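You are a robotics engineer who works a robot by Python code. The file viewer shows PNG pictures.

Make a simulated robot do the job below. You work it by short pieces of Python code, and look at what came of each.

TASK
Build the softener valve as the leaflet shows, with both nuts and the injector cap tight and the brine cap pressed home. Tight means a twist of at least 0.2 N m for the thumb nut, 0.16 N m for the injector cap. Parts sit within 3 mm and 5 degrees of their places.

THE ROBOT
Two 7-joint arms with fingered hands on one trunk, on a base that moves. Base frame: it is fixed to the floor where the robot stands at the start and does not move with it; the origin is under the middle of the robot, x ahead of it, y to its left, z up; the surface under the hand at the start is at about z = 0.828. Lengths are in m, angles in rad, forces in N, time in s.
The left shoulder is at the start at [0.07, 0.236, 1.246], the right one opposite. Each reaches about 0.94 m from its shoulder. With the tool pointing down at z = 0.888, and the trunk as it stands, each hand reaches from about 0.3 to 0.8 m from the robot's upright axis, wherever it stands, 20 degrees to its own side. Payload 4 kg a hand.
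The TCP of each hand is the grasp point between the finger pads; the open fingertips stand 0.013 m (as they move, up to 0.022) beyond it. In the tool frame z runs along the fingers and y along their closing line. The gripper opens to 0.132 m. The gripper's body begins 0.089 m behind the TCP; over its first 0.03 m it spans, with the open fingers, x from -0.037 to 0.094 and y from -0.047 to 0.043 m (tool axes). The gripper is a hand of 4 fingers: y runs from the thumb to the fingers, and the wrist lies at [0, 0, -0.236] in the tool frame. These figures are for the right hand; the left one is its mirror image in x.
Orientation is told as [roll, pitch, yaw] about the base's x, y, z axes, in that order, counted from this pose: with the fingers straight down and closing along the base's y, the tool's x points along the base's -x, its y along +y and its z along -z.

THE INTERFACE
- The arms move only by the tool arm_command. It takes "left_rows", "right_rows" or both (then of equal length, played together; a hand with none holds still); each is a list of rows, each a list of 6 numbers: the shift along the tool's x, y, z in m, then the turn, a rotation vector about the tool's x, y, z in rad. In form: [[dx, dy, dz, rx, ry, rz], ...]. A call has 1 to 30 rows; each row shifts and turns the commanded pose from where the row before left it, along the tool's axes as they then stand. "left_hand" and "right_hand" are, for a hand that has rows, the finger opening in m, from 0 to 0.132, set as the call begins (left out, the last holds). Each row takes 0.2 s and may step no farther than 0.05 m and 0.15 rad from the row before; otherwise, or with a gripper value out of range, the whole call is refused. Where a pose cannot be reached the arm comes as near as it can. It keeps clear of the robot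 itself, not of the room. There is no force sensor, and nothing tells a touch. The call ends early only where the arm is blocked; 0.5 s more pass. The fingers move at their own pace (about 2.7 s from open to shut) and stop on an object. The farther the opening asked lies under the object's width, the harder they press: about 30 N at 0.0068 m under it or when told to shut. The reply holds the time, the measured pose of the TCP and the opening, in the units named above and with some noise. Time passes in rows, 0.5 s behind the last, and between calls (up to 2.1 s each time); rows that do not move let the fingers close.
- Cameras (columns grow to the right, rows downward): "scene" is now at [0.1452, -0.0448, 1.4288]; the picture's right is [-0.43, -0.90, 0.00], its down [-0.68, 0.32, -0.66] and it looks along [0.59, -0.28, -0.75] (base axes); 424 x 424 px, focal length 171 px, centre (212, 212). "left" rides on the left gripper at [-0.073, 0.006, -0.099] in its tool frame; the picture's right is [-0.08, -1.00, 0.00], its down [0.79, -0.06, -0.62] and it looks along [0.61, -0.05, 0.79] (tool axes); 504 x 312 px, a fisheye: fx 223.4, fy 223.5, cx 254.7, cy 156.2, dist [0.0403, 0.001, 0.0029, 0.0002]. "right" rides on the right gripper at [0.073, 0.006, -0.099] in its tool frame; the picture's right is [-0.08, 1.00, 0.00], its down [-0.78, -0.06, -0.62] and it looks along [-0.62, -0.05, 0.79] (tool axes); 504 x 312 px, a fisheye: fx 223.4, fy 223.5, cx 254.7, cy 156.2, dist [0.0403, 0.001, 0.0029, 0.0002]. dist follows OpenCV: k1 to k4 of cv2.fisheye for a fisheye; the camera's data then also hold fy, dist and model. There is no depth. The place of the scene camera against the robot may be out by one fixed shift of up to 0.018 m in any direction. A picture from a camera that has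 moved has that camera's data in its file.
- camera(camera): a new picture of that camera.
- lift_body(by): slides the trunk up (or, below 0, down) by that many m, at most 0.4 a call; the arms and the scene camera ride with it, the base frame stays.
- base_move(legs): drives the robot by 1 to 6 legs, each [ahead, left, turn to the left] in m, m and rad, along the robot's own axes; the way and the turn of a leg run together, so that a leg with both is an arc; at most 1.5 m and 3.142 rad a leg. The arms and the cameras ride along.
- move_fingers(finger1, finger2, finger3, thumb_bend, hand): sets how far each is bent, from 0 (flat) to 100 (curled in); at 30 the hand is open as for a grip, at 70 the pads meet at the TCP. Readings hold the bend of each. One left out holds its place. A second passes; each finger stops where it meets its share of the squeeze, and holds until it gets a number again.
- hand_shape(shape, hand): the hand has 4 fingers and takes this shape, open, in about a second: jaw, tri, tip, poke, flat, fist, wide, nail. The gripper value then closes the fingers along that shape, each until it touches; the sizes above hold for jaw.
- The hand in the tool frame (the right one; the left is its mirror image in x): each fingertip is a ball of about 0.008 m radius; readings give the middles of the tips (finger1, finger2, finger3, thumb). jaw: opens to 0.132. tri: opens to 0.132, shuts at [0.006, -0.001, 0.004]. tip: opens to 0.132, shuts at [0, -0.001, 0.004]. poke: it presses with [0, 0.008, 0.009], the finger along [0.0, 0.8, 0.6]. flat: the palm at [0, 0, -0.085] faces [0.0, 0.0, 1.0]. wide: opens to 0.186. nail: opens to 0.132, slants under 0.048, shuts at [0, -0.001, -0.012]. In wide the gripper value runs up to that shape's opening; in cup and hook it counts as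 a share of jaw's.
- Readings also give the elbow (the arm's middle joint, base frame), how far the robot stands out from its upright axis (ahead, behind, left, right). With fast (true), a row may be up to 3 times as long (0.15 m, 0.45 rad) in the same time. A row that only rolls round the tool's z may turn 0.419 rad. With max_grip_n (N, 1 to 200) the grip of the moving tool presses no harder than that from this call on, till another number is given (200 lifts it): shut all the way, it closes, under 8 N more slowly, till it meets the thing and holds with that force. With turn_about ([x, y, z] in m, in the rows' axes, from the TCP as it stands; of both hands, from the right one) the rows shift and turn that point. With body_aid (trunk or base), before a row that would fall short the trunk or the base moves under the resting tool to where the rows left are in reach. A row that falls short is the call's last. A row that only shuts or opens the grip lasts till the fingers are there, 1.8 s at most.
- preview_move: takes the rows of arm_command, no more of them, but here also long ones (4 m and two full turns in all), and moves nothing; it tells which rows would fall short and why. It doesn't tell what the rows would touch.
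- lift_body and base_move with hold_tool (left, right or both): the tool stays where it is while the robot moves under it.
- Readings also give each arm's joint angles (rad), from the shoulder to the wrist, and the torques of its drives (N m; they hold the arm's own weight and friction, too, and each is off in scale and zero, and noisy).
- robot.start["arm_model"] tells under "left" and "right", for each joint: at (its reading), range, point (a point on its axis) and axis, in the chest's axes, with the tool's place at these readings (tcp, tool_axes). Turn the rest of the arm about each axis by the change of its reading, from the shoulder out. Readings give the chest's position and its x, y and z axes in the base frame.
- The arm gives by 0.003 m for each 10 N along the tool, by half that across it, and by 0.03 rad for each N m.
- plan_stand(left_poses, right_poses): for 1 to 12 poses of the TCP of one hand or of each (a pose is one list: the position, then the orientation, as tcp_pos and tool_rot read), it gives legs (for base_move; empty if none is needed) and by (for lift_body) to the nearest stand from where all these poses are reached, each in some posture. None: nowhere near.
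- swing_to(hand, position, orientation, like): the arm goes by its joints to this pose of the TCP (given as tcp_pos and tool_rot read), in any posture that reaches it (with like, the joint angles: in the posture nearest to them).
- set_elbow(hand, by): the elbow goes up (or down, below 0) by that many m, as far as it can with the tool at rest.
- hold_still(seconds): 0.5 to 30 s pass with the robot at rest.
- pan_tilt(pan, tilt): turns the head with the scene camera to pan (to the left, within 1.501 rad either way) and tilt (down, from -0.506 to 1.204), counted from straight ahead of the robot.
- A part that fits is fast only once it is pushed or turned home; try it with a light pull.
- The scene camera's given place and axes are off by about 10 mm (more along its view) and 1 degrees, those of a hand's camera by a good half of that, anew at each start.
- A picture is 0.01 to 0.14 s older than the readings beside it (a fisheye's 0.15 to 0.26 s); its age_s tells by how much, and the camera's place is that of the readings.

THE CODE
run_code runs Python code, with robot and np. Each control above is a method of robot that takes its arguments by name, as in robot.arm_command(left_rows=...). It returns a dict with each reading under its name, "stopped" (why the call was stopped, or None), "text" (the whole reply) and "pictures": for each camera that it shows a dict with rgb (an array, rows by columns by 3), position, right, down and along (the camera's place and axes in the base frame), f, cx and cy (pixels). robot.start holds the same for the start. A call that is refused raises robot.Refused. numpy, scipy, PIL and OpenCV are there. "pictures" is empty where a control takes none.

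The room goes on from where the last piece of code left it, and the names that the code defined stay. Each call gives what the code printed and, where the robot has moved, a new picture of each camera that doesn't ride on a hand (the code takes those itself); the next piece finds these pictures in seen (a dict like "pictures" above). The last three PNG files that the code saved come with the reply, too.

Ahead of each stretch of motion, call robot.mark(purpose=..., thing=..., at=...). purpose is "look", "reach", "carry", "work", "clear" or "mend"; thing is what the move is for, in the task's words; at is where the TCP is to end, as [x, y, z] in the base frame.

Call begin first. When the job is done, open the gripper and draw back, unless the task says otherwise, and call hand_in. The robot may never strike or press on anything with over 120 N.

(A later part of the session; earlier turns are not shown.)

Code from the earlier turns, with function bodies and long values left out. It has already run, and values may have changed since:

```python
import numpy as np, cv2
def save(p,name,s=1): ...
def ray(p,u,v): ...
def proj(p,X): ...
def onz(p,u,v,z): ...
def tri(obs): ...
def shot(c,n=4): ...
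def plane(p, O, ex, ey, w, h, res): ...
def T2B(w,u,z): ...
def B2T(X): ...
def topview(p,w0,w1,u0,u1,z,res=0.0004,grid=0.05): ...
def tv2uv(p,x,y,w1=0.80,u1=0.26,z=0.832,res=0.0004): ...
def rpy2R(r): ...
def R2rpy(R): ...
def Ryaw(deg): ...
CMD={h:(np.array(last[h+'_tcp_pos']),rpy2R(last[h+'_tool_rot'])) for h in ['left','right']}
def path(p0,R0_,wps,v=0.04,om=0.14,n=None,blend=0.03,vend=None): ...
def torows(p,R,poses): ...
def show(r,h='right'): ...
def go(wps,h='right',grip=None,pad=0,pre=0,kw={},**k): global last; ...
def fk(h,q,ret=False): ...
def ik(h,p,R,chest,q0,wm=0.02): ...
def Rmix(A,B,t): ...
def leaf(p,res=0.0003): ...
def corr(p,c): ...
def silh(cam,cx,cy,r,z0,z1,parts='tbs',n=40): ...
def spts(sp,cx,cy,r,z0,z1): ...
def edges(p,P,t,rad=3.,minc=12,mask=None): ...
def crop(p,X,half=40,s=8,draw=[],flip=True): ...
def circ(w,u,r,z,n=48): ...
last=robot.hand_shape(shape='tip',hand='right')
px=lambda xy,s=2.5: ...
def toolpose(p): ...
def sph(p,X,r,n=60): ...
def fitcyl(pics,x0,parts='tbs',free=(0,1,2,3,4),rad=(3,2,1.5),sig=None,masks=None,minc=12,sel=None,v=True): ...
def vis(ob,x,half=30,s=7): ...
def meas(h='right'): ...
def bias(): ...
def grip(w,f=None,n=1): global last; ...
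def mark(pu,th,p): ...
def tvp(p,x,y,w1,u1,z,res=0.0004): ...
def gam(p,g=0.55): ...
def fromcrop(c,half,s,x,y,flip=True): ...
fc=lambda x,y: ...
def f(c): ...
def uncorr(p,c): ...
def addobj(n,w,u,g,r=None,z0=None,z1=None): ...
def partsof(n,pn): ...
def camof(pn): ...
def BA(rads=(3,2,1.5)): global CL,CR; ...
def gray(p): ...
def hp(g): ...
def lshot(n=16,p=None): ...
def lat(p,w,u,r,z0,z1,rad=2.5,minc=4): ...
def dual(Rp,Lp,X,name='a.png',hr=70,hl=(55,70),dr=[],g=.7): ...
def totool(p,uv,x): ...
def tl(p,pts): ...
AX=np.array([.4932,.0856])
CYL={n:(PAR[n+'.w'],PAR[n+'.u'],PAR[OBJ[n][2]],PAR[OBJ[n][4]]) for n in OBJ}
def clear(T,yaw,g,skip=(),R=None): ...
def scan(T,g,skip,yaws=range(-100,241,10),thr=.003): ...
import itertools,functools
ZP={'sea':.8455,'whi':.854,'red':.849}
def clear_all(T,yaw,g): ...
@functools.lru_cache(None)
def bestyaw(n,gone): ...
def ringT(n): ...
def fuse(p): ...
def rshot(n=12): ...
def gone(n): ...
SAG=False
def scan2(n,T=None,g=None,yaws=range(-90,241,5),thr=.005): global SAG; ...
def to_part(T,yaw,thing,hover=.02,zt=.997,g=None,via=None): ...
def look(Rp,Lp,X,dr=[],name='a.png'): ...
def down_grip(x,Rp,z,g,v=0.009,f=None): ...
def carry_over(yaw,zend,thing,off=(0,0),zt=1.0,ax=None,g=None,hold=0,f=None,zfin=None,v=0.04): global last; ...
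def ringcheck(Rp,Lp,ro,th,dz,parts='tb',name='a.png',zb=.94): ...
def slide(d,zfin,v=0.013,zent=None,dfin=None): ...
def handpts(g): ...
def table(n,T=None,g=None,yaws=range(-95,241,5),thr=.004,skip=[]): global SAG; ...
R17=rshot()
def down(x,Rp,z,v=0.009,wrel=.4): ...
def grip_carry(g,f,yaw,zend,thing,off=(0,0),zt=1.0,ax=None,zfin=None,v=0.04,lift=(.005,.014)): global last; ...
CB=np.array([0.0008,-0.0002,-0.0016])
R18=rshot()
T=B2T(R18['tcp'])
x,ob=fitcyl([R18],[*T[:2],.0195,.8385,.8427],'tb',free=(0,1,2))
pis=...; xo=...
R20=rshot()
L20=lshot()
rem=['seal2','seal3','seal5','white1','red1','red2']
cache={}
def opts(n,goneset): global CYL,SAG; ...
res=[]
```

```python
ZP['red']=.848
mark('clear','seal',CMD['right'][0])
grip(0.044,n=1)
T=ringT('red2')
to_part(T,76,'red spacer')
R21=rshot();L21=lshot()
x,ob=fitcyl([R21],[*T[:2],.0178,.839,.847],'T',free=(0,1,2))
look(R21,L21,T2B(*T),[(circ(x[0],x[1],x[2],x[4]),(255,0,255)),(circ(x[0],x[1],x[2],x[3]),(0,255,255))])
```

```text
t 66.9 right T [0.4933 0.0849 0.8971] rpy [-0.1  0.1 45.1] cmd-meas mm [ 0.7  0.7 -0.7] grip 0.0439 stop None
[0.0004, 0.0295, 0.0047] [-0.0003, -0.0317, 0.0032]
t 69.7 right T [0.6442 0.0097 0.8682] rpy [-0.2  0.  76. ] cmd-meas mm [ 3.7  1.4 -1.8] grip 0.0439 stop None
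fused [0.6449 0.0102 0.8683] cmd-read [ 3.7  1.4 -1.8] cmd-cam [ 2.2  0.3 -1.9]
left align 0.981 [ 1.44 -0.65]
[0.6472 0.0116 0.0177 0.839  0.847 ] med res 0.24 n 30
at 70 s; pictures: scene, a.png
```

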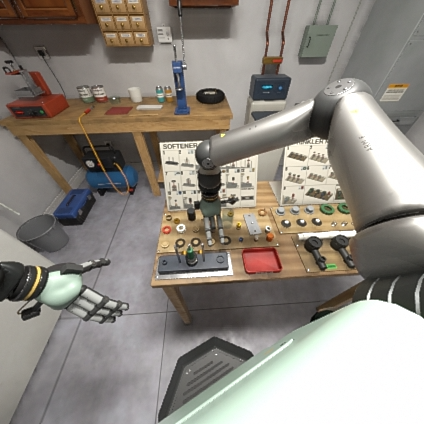

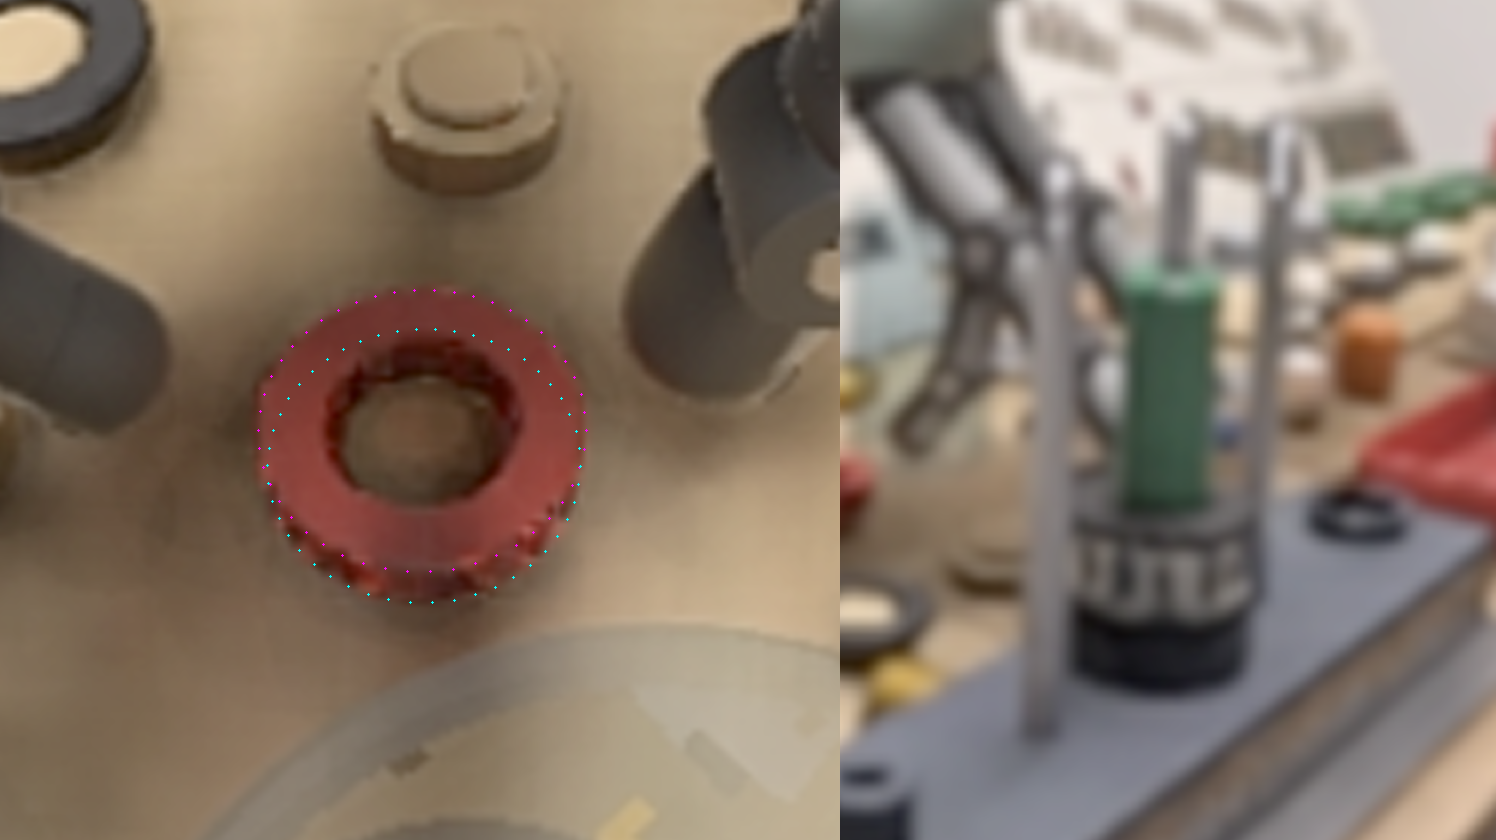

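```python
def pick_ring(n,x,Rp,r,z0,z1,parts,zend,zfin,thing,g=0,f=10,wrel=.6,tol=.002):
    global Rg,Rc,Lc,xo,pis
    down(x,Rp,ZP[n[:3]]+.0002,wrel=wrel)
    Rg=rshot();T=B2T(Rg['tcp'])
    x,ob=fitcyl([Rg],[*x[:2],r,z0,z1],parts,free=(0,1,2),sig=[.003,.003,.0003,1,1])
    print('off',((x[:2]-T[:2])*1e3).round(1))
    if np.hypot(*(x[:2]-T[:2]))<tol and abs(T[2]-ZP[n[:3]])<.0017:
        o=Rg['R'].T@T2B(*(x[:2]-T[:2]),0)
        grip_carry(g,f,45,zend,thing,zfin=zfin,off=(o[0]*.7,0));gone(n)
        Rc=rshot();Lc=lshot()
        xo,pis=ringcheck(Rc,Lc,r,z1-z0,z1-T[2],parts)
    else: look(Rg,lshot(),T2B(*T),[(circ(x[0],x[1],x[2],x[4]),(255,0,255))])
pick_ring('red2',x,R21,.0177,.839,.847,'T',.956,.9035,'red spacer',f=12)
```

```text
t 70.8 right T [0.648  0.0115 0.8478] rpy [-0.1  0.  76. ] cmd-meas mm [ 1.3  0.6 -1.4] grip 0.0439 stop None
fused [0.6482 0.0119 0.8477] cmd-read [ 1.3  0.6 -1.4] cmd-cam [ 0.9 -0.2 -1.2]
[0.6466 0.0119 0.0177 0.839  0.847 ] med res 0.16 n 25
off [-1.6  0.1]
14 rows
t 74.9 right T [0.4918 0.0847 0.9559] rpy [-0.2 -0.1 45. ] cmd-meas mm [ 2.1  0.5 -1.5] grip 0.0312 stop None
fused [0.4922 0.0852 0.9565] cmd-read [ 2.1  0.5 -1.5] cmd-cam [ 1.3 -0.4 -2.7]
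left align 0.925 [ 1.29 -0.58]
[0.4926 0.0851 0.0179 0.9478 0.9558] med res 0.21 n 36
barrel L 0.2 stem L 1.1 stem R 1.5 piston [0.4925 0.0873] ring-piston mm [ 0.1 -2.2] lat R -0.9 lat L -1.0
at 75 s; pictures: scene, a.png
```

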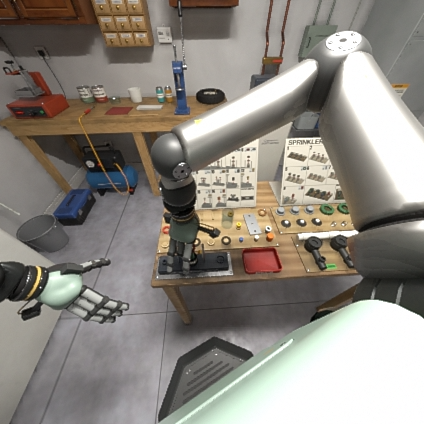

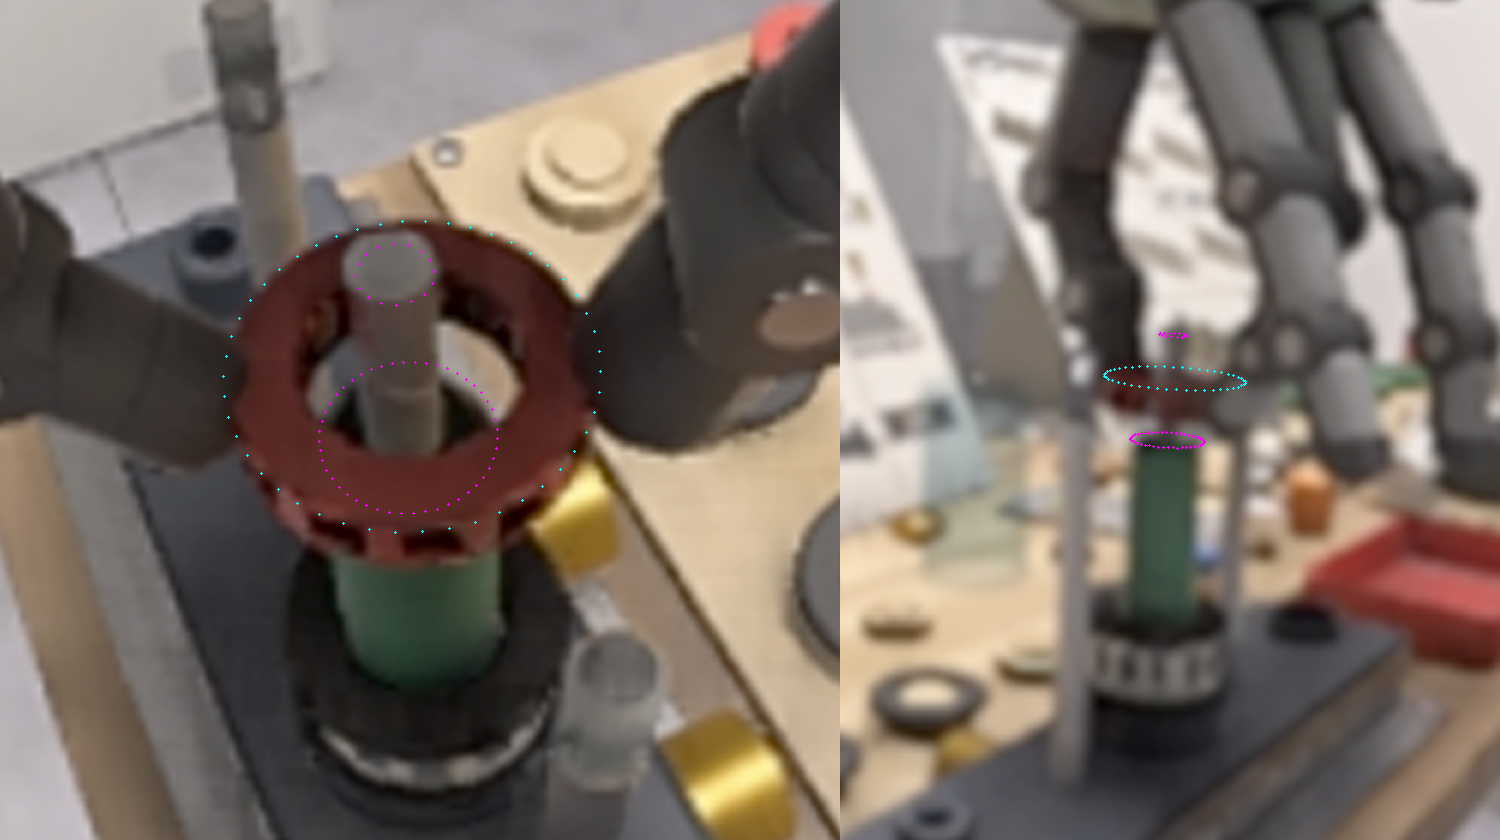

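```python
def slide(d,zfin,v=0.013,zent=None,dfin=None):
    p,R=CMD['right'];p1=p+T2B(d[0],d[1],0);ze=zent or p[2]-.016
    pf=T2B(*(np.r_[AX,zfin]+CB+[0,.0006,0])) if dfin is None else np.r_[(p1+T2B(*dfin,0))[:2],zfin+CB[2]]
    w=[(np.r_[p1[:2],p[2]-.003],R)]
    if ze>zfin+.004:w.append((np.r_[p1[:2],ze],R))
    w.append((pf,R))
    go(w,v=v,blend=0.002)
slide((-.0003,.0012),.904)
R22=rshot();L22=lshot()
dual(R22,L22,T2B(*AX,.915),'b.png',dr=[(circ(*AX,.0094,.94),(255,0,255))])
T=B2T(R22['tcp']);x,ob=fitcyl([R22],[*T[:2],.0179,T[2]-.0087,T[2]-.0007],'b',free=(0,1),minc=5)
```

```text
t 76.4 right T [0.4923 0.0856 0.9039] rpy [-0.2 -0.1 45.1] cmd-meas mm [ 1.7  0.4 -1.5] grip 0.0312 stop None
fused [0.4928 0.0854 0.9041] cmd-read [ 1.7  0.4 -1.5] cmd-cam [ 0.8  0.7 -1.9]
left align 0.89 [ 1.4  -0.78]
[0.4933 0.0859 0.0179 0.8954 0.9034] med res 0.13 n 17
at 76 s; pictures: scene, b.png
```

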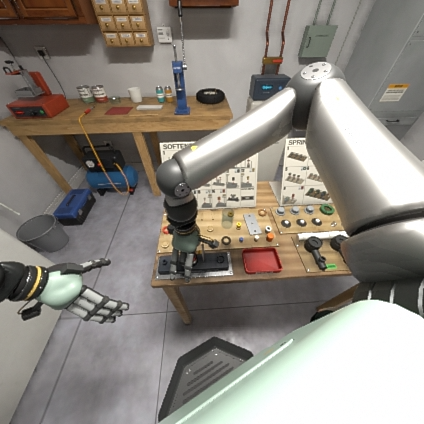

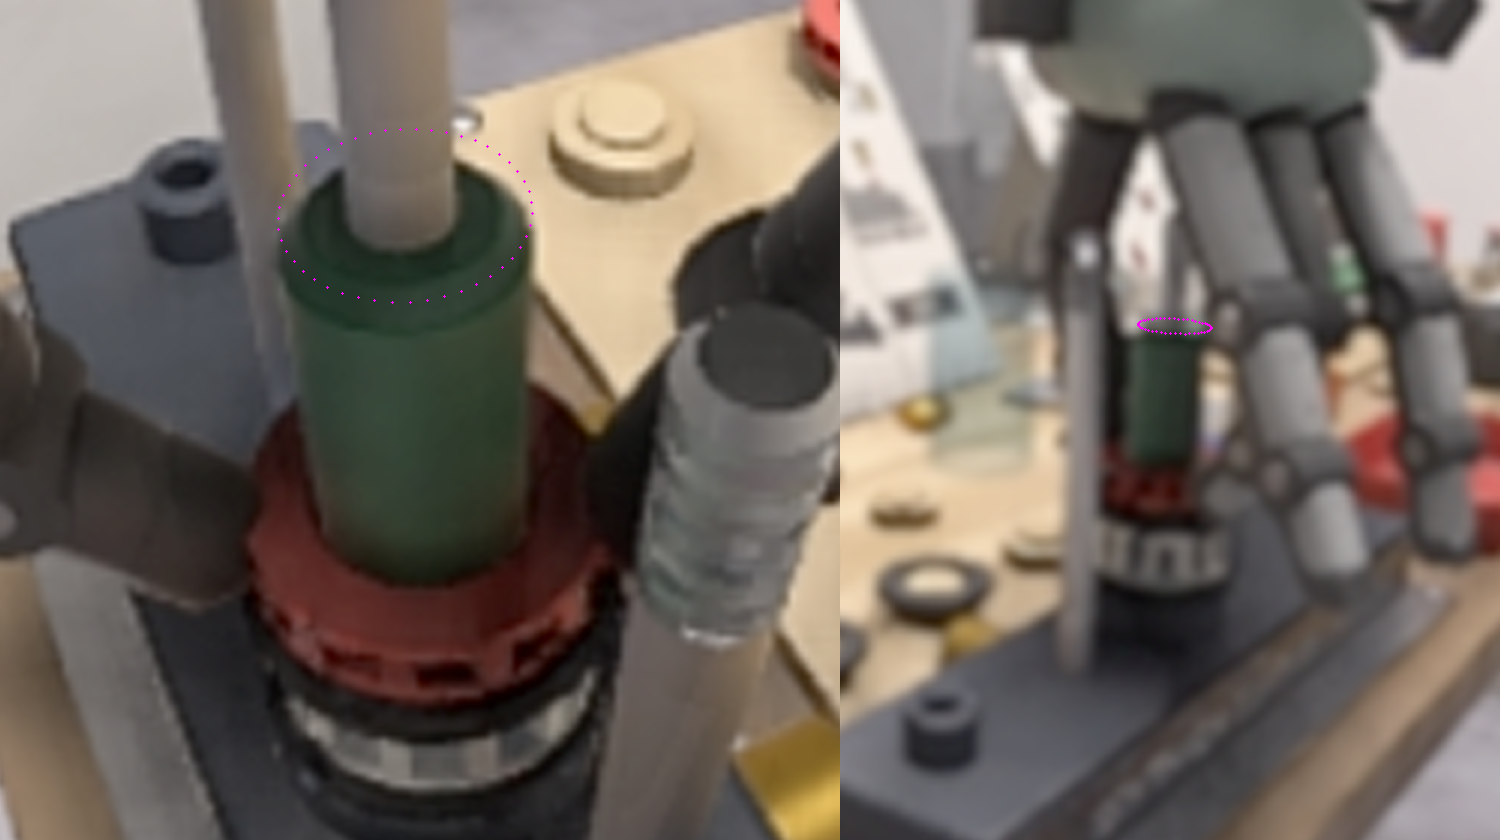

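```python
CYL['stack']=(*AX,.0195,.902)
table('seal5',thr=.005,yaws=range(-90,0,5))
mark('clear','red spacer',CMD['right'][0])
grip(0.046,n=1)
T=ringT('seal5')
to_part(T,-52,'seal')
Rh=rshot();Lh=lshot()
x,ob=fitcyl([Rh],[*T[:2],.0195,.8385,.8427],'tb',free=(0,1,2))
look(Rh,Lh,T2B(*T),[(circ(x[0],x[1],x[2],x[4]),(255,0,255))])
```

```text
seal5 -70:7 sleeve/-0 red2 | -65:7 red2/-7 red2 | -60:7 red2/-8 red2 | -55:7 red2/-8 red2 | -50:8 red2/-8 red2 | -45:7 seal3/-7 red2 | -40:5 seal4/0 red2
t 78.1 right T [0.4921 0.0857 0.9041] rpy [-0.2 -0.1 45.1] cmd-meas mm [ 1.9  0.3 -1.7] grip 0.046 stop None
[0.0002, 0.0303, 0.0057] [-0.0003, -0.0329, 0.003]
t 82.4 right T [ 0.581  -0.0486  0.8664] rpy [  0.1   0.1 -52.3] cmd-meas mm [-0.2  1.2 -2.5] grip 0.0462 stop None
fused [ 0.5812 -0.0491  0.866 ] cmd-read [-0.2  1.2 -2.5] cmd-cam [-0.6  2.1 -1.6]
left align 0.979 [ 1.68 -0.79]
[ 0.5792 -0.0472  0.0197  0.8385  0.8427] med res 0.06 n 24
at 82 s; pictures: scene, a.png
```

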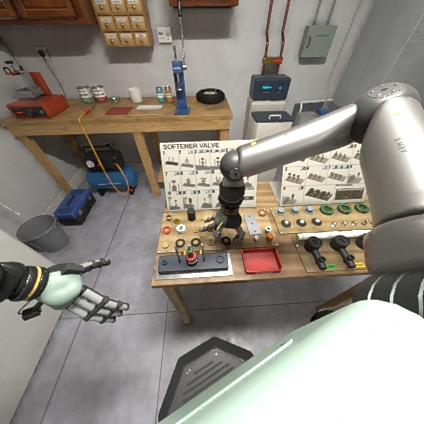

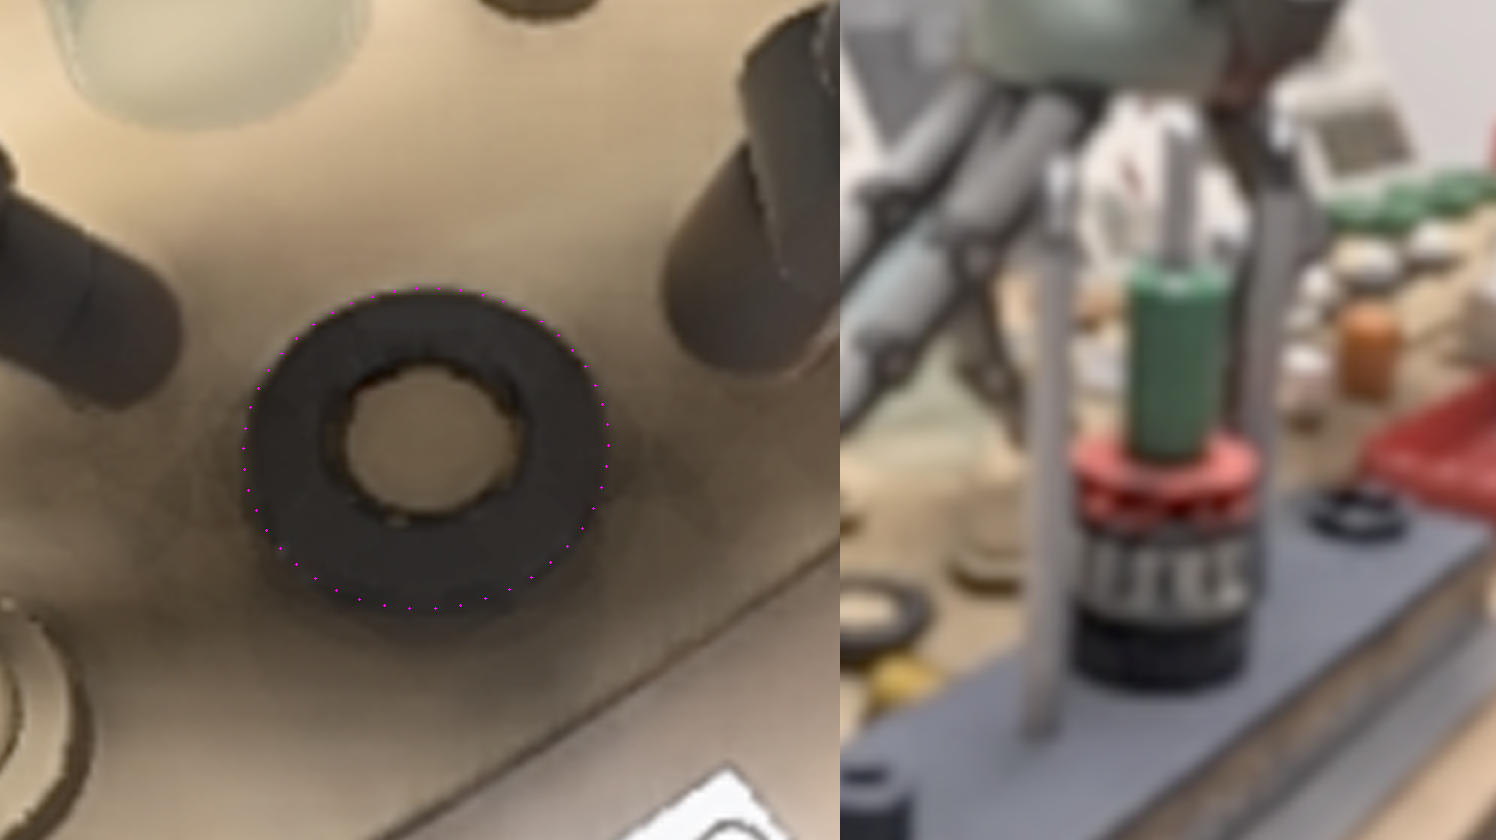

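```python
pick_ring('seal5',x,Rh,.0195,.8385,.8427,'tb',.955,.91,'seal',wrel=.55)
```

```text
t 83.6 right T [ 0.5804 -0.047   0.8465] rpy [  0.2   0.1 -52.3] cmd-meas mm [-1.   0.7 -2.6] grip 0.0462 stop None
fused [ 0.5806 -0.0473  0.8467] cmd-read [-1.   0.7 -2.6] cmd-cam [-1.5  1.2 -3. ]
[ 0.5799 -0.0477  0.0197  0.8385  0.8427] med res 0.08 n 22
off [-0.7 -0.4]
21 rows
t 88.9 right T [0.4922 0.086  0.957 ] rpy [ 0.1  0.  45. ] cmd-meas mm [ 2.  -0.4 -3.6] grip 0.0351 stop None
fused [0.4921 0.0863 0.957 ] cmd-read [ 2.  -0.4 -3.6] cmd-cam [ 2.1 -1.  -3.6]
left align 0.911 [ 1.19 -0.58]
[0.493  0.0868 0.0192 0.9489 0.9531] med res 0.31 n 37
barrel L 0.5 stem L 0.4 stem R 1.0 piston [0.4929 0.0872] ring-piston mm [ 0.1 -0.4] lat R -0.3 lat L -0.1
at 89 s; pictures: scene, a.png
```

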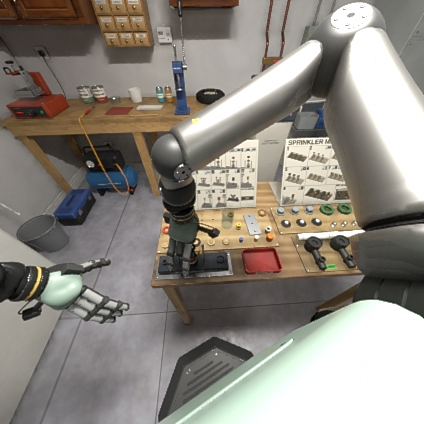

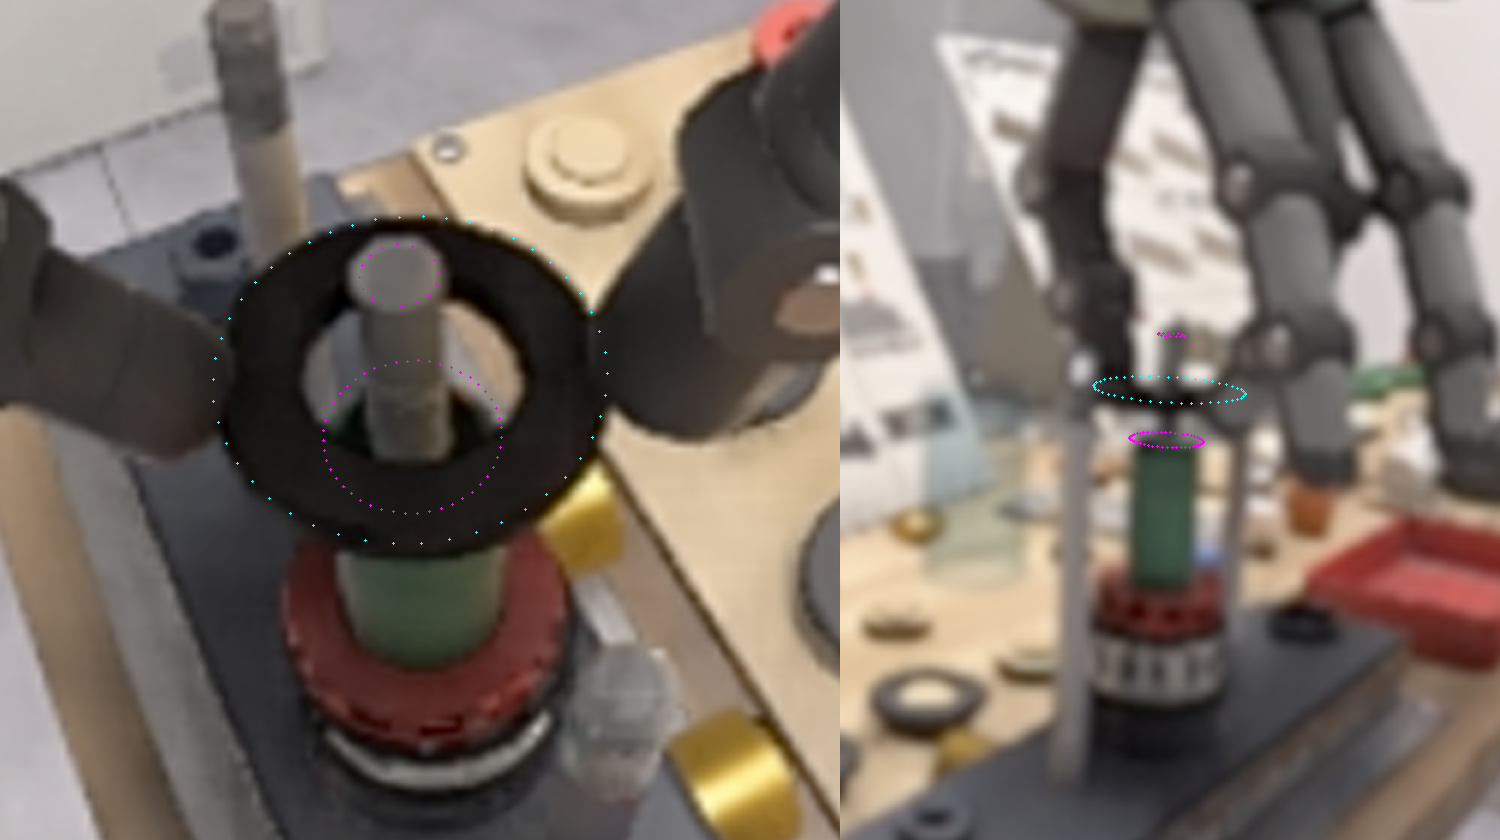

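```python
CB[2]=-0.002
slide((0,.0002),.9105)
Rp=rshot();Lp=lshot()
dual(Rp,Lp,T2B(*AX,.92),'b.png',dr=[(circ(*AX,.0094,.94),(255,0,255))])
CYL['stack']=(*AX,.0195,.906);table('white1',thr=.006,yaws=range(-20,100,5))
```

```text
t 90.4 right T [0.4929 0.0855 0.9102] rpy [ 0.1 -0.1 45. ] cmd-meas mm [ 1.1  0.5 -1.7] grip 0.0351 stop None
fused [0.4933 0.0854 0.9109] cmd-read [ 1.1  0.5 -1.7] cmd-cam [ 0.4  0.7 -3.1]
left align 0.92 [ 1.43 -0.62]
white1 0:7 red1/-2 seal1 | 5:9 red1/-2 seal1 | 10:10 cap/-2 seal1 | 15:7 cap/-2 seal1
at 90 s; pictures: scene, b.png
```

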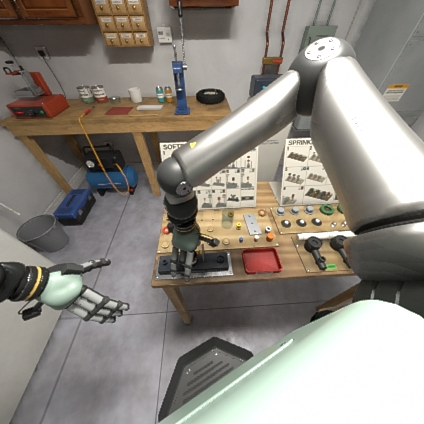

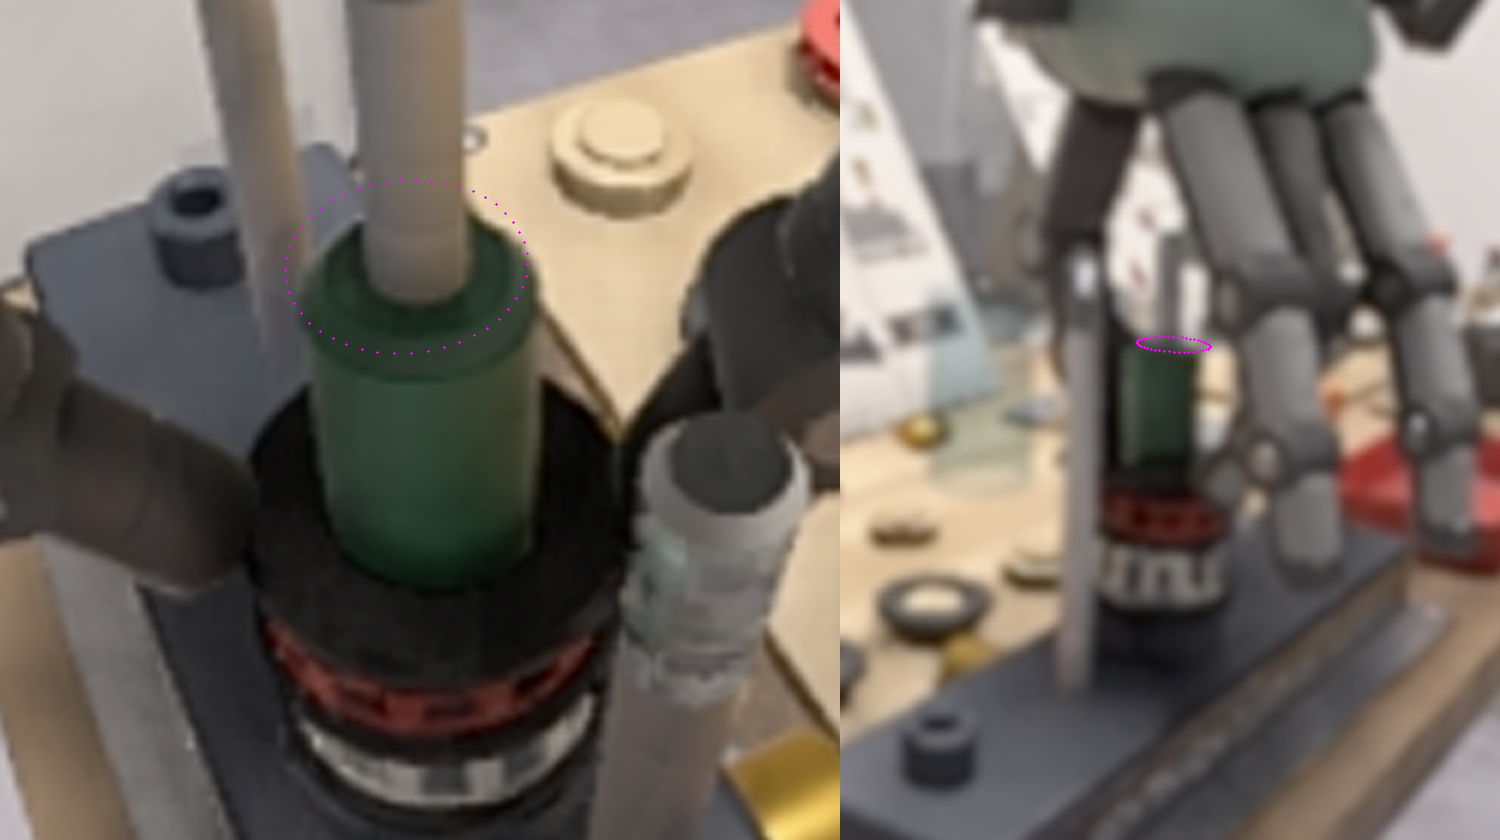

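```python
mark('clear','seal',CMD['right'][0])
grip(0.044,n=1)
T=ringT('white1')
to_part(T,9,'white spacer')
Rh=rshot();Lh=lshot()
x,ob=fitcyl([Rh],[*T[:2],.0178,.839,.8537],'T',free=(0,1,2))
look(Rh,Lh,T2B(*T),[(circ(x[0],x[1],x[2],x[4]),(255,0,255))])
```

```text
t 91.9 right T [0.4924 0.0856 0.9097] rpy [ 0.1 -0.1 45. ] cmd-meas mm [ 1.6  0.4 -1.2] grip 0.0435 stop None
[0.0002, 0.029, 0.0054] [0.0002, -0.0313, 0.003]
t 94.7 right T [0.6511 0.133  0.8705] rpy [-0.2 -0.2  8.9] cmd-meas mm [-0.9 -0.8 -0.5] grip 0.0439 stop None
fused [0.6514 0.133  0.8708] cmd-read [-0.9 -0.8 -0.5] cmd-cam [-1.5 -0.8 -1. ]
left align 0.982 [ 1.51 -0.53]
[0.6492 0.1316 0.0176 0.839  0.8537] med res 0.21 n 42
at 95 s; pictures: scene, a.png
```

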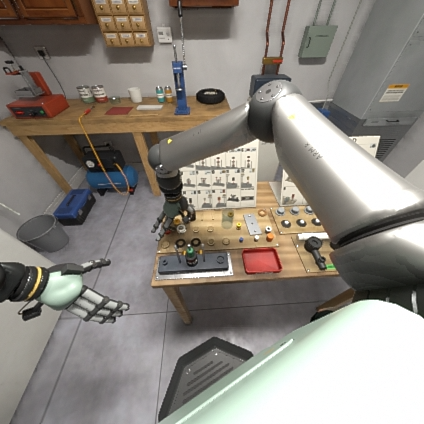

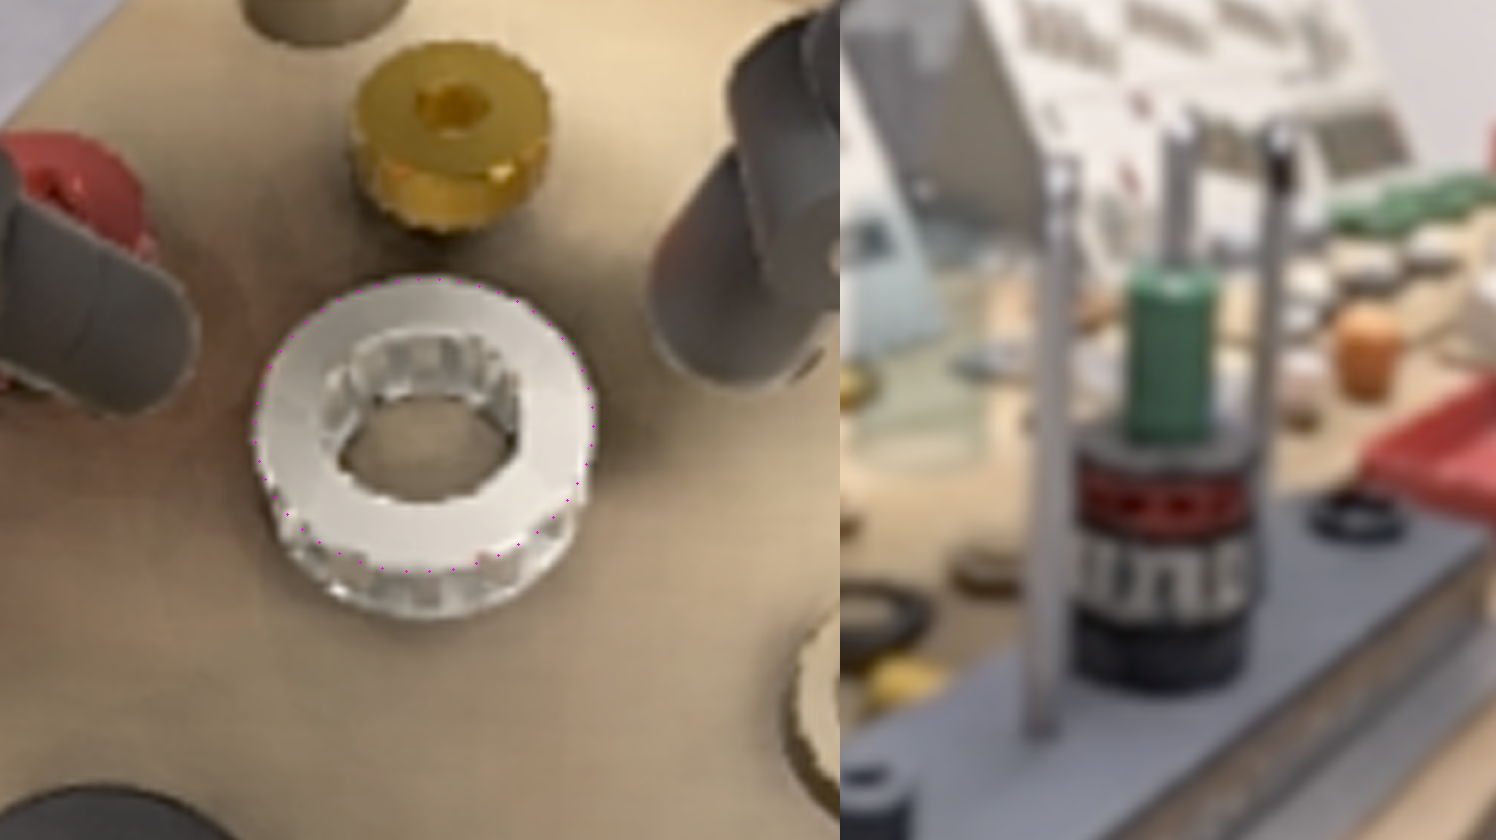

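```python
pick_ring('white1',x,Rh,.0177,.839,.8537,'T',.960,.92,'white spacer',f=14,wrel=.55)
```

```text
t 95.9 right T [0.6477 0.1329 0.8536] rpy [-0.2 -0.2  8.9] cmd-meas mm [ 1.2 -1.8 -2.7] grip 0.0439 stop None
fused [0.6484 0.1327 0.8537] cmd-read [ 1.2 -1.8 -2.7] cmd-cam [-0.3 -1.4 -3. ]
[0.6477 0.133  0.0176 0.839  0.8537] med res 0.23 n 43
off [-0.7  0.3]
left align 0.983 [ 1.52 -0.53]
at 96 s; pictures: scene, a.png
```

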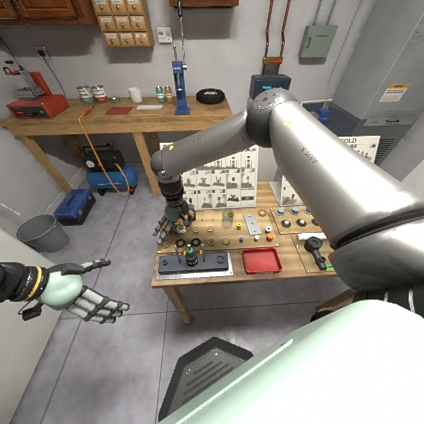

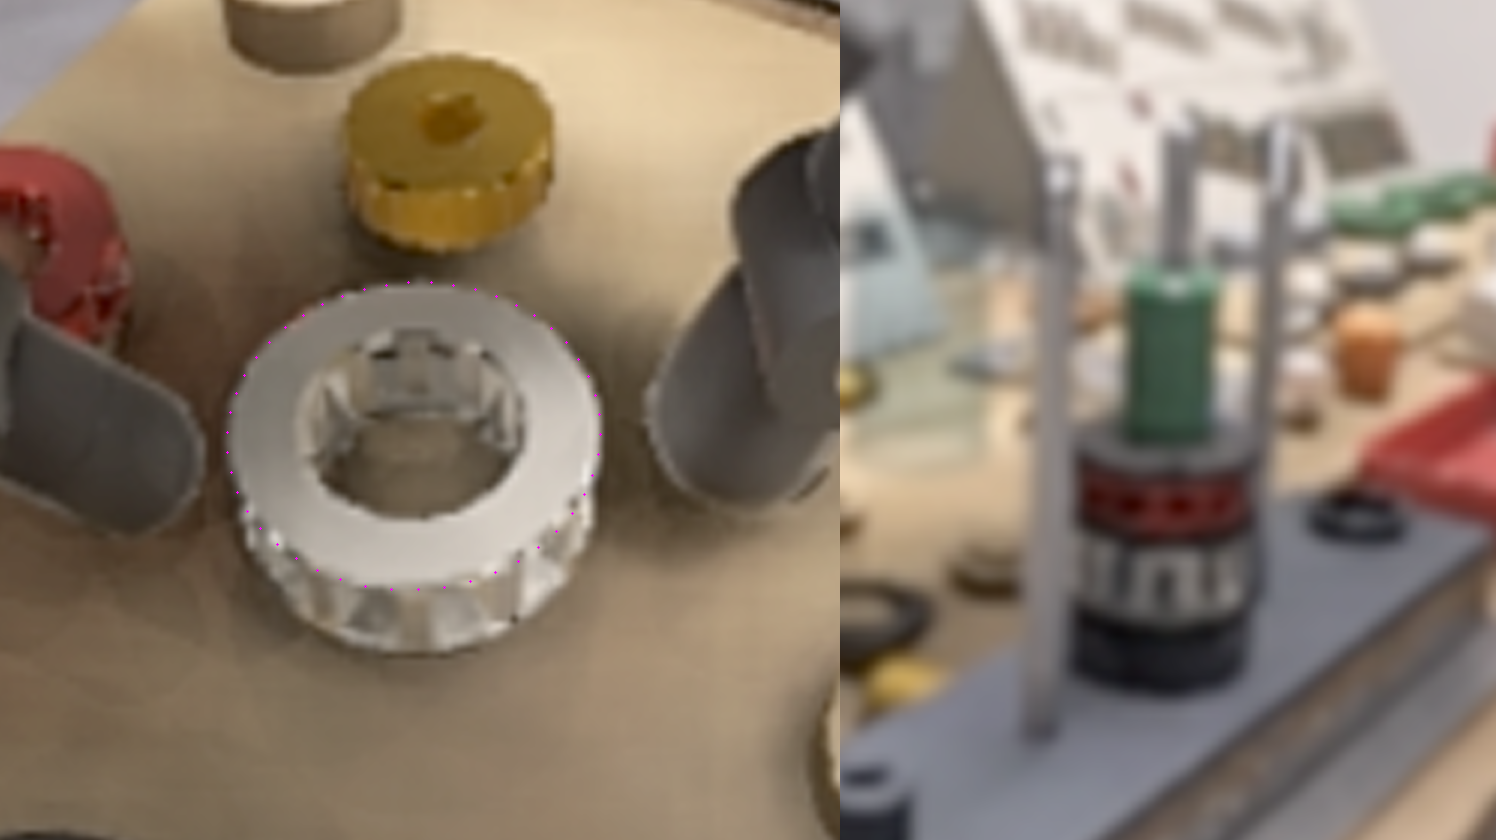

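```python
T=B2T(Rg['tcp'])
grip_carry(0,14,45,.961,'white spacer',zfin=.921,ax=AX+[0,.0006]);gone('white1')
Rc=rshot();Lc=lshot()
xo,pis=ringcheck(Rc,Lc,.0177,.0147,.8537-T[2],'T')
```

```text
14 rows
t 100.1 right T [0.4927 0.085  0.9598] rpy [ 0.1  0.1 45. ] cmd-meas mm [ 1.3  1.  -0.8] grip 0.0307 stop None
fused [0.4928 0.0858 0.9599] cmd-read [ 1.3  1.  -0.8] cmd-cam [ 1.1 -0.6 -0.9]
left align 0.913 [ 1.41 -0.62]
[0.4935 0.0867 0.0179 0.9451 0.9598] med res 0.22 n 34
barrel L 0.6 stem L 0.4 stem R 0.7 piston [0.4931 0.087 ] ring-piston mm [ 0.4 -0.3] lat R -0.5 lat L 0.2
at 100 s; pictures: scene, a.png
```

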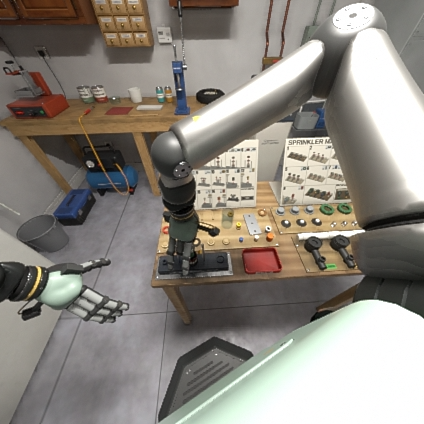

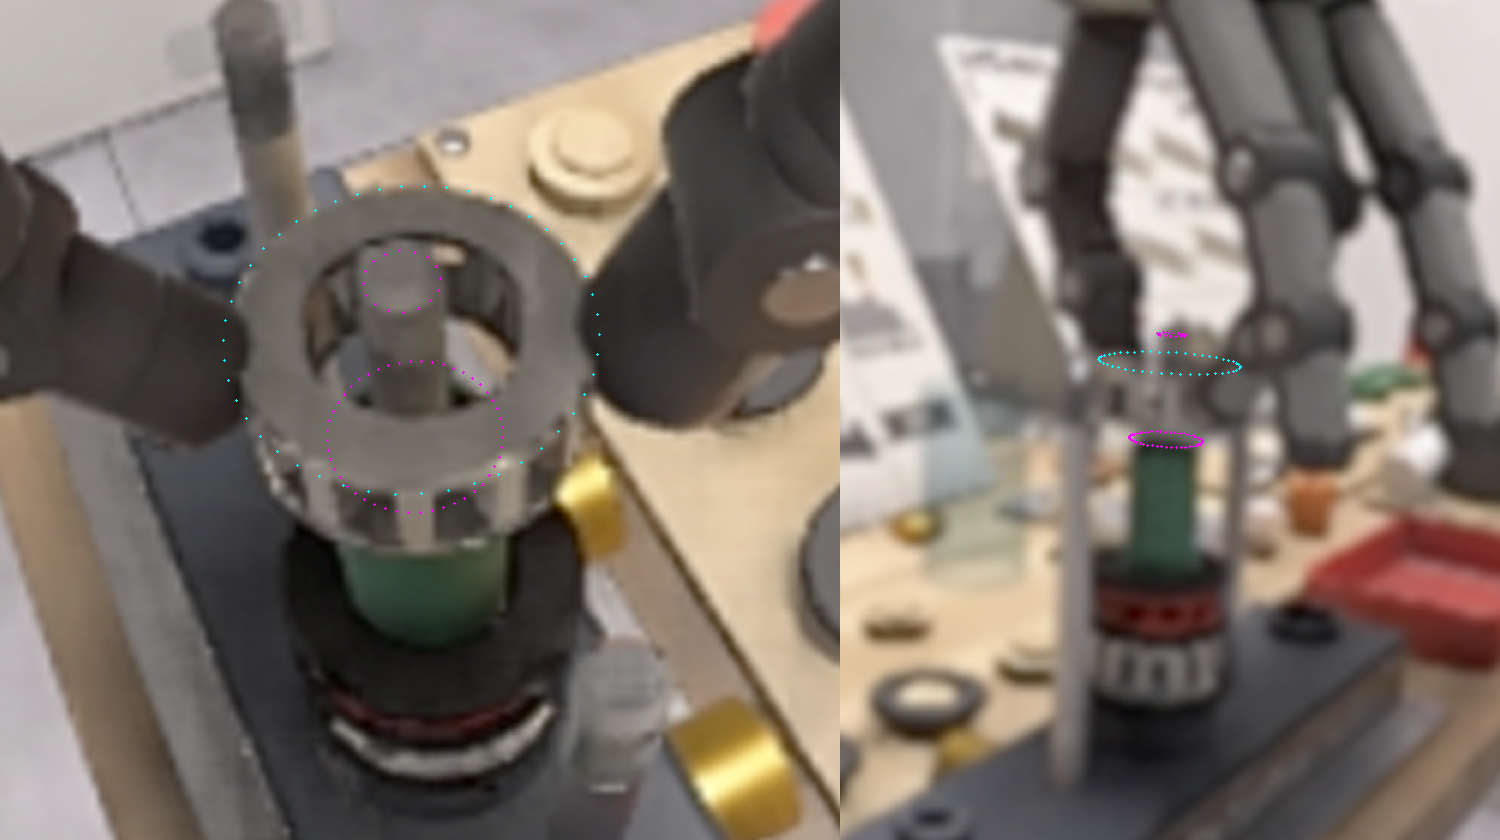

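```python
slide((-.0004,0),.921,dfin=(0,-.0003))
Rp=rshot();Lp=lshot()
dual(Rp,Lp,T2B(*AX,.925),'b.png',dr=[(circ(*AX,.0094,.94),(255,0,255))])
CYL['stack']=(*AX,.0195,.921)
for n in('seal2','seal3'):table(n,thr=.005)
```

```text
t 101.5 right T [0.4937 0.0853 0.9221] rpy [ 0.1  0.1 45. ] cmd-meas mm [-0.1  0.4 -3.1] grip 0.0307 stop None
fused [0.4937 0.0854 0.922 ] cmd-read [-0.1  0.4 -3.1] cmd-cam [-0.   0.2 -2.8]
left align 0.921 [ 1.39 -0.58]
seal2 185:5 seal3/-8 white2 | 190:7 white2/-8 white2 | 195:7 white2/-8 white2 | 200:8 white2/-5 white2 | 205:10 white2/-0 white2 | 210:7 white2/-7 white2 | 215:7 white2/-8 white2 | 220:7 white2/-8 white2 | 225:7 white2/-8 white2 | 230:7 pipe1/-6 white2
seal3 190:7 red2/-8 red2 | 195:7 red2/-8 red2 | 200:5 pipe1/-5 red2 | 225:6 pipe1/-8 red2 | 230:5 stack/-7 red2
at 101 s; pictures: scene, b.png
```

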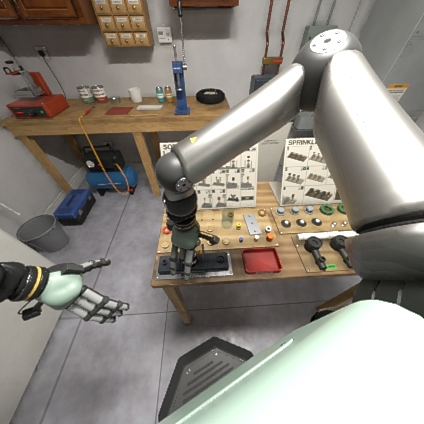

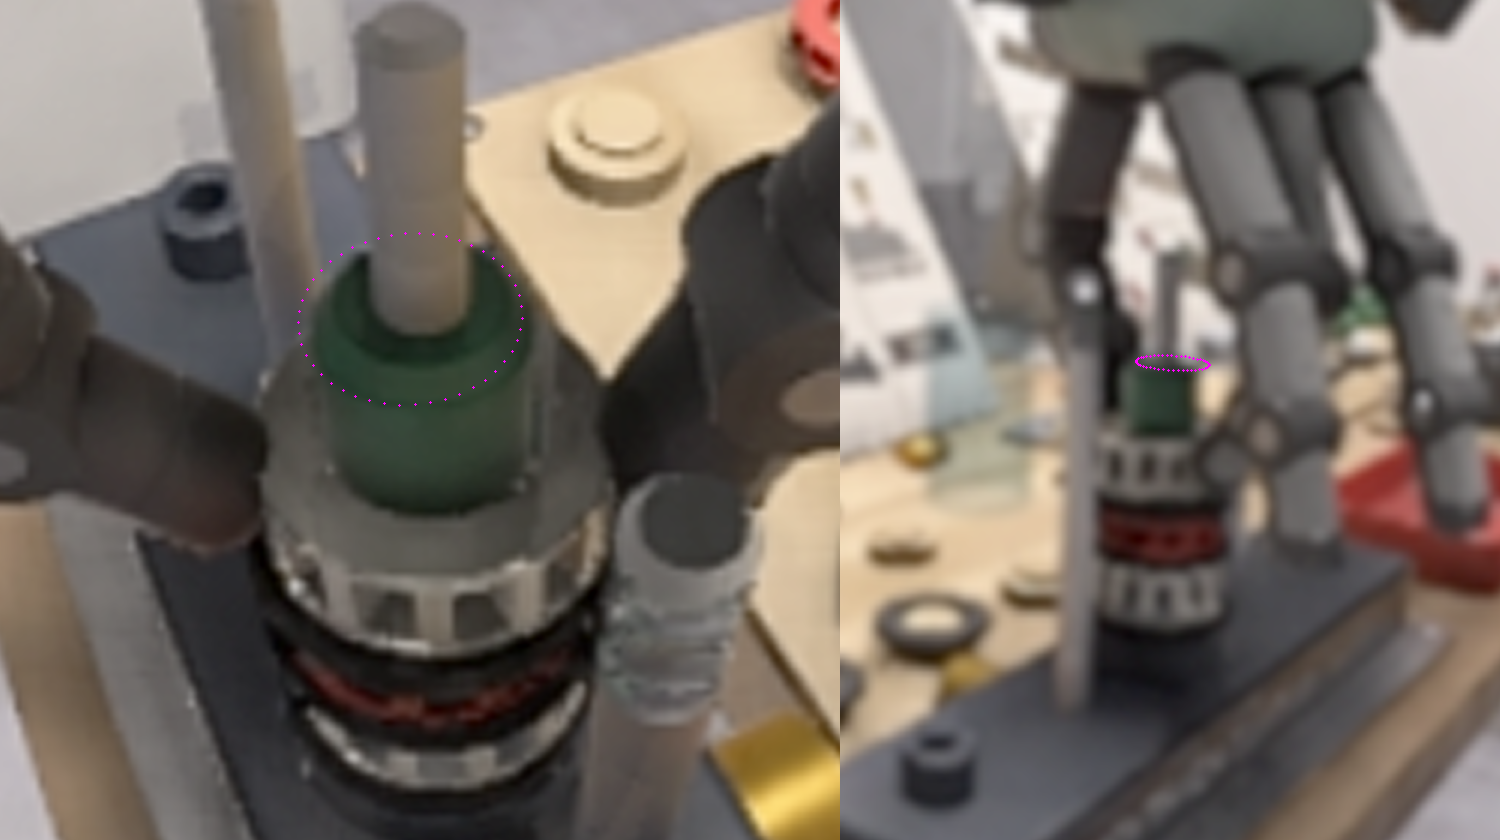

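```python
mark('clear','white spacer',CMD['right'][0])
grip(0.046,n=1)
T=ringT('seal3')
to_part(T,190,'seal')
Rh=rshot();Lh=lshot()
x,ob=fitcyl([Rh],[*T[:2],.0195,.8385,.8427],'tb',free=(0,1,2))
look(Rh,Lh,T2B(*T),[(circ(x[0],x[1],x[2],x[4]),(255,0,255))]);print(last['right_joint angles'])
```

```text
t 103.0 right T [0.4937 0.0857 0.922 ] rpy [ 0.1  0.1 45. ] cmd-meas mm [-0.1  0.  -3. ] grip 0.0464 stop None
[-0.0006, 0.0318, 0.0047] [0.0, -0.0325, 0.0025]
t 108.3 right T [0.5844 0.0729 0.8651] rpy [-1.000e-01 -2.000e-01 -1.702e+02] cmd-meas mm [-1.3  0.4 -1.6] grip 0.0464 stop None
fused [0.5845 0.072  0.8655] cmd-read [-1.3  0.4 -1.6] cmd-cam [-1.4  2.1 -2.4]
left align 0.984 [ 1.49 -0.39]
[0.5829 0.0732 0.0201 0.8385 0.8427] med res 0.08 n 24
[1.881, 0.443, -2.236, 1.817, -0.997, 0.15, -1.99]
at 108 s; pictures: scene, a.png
```

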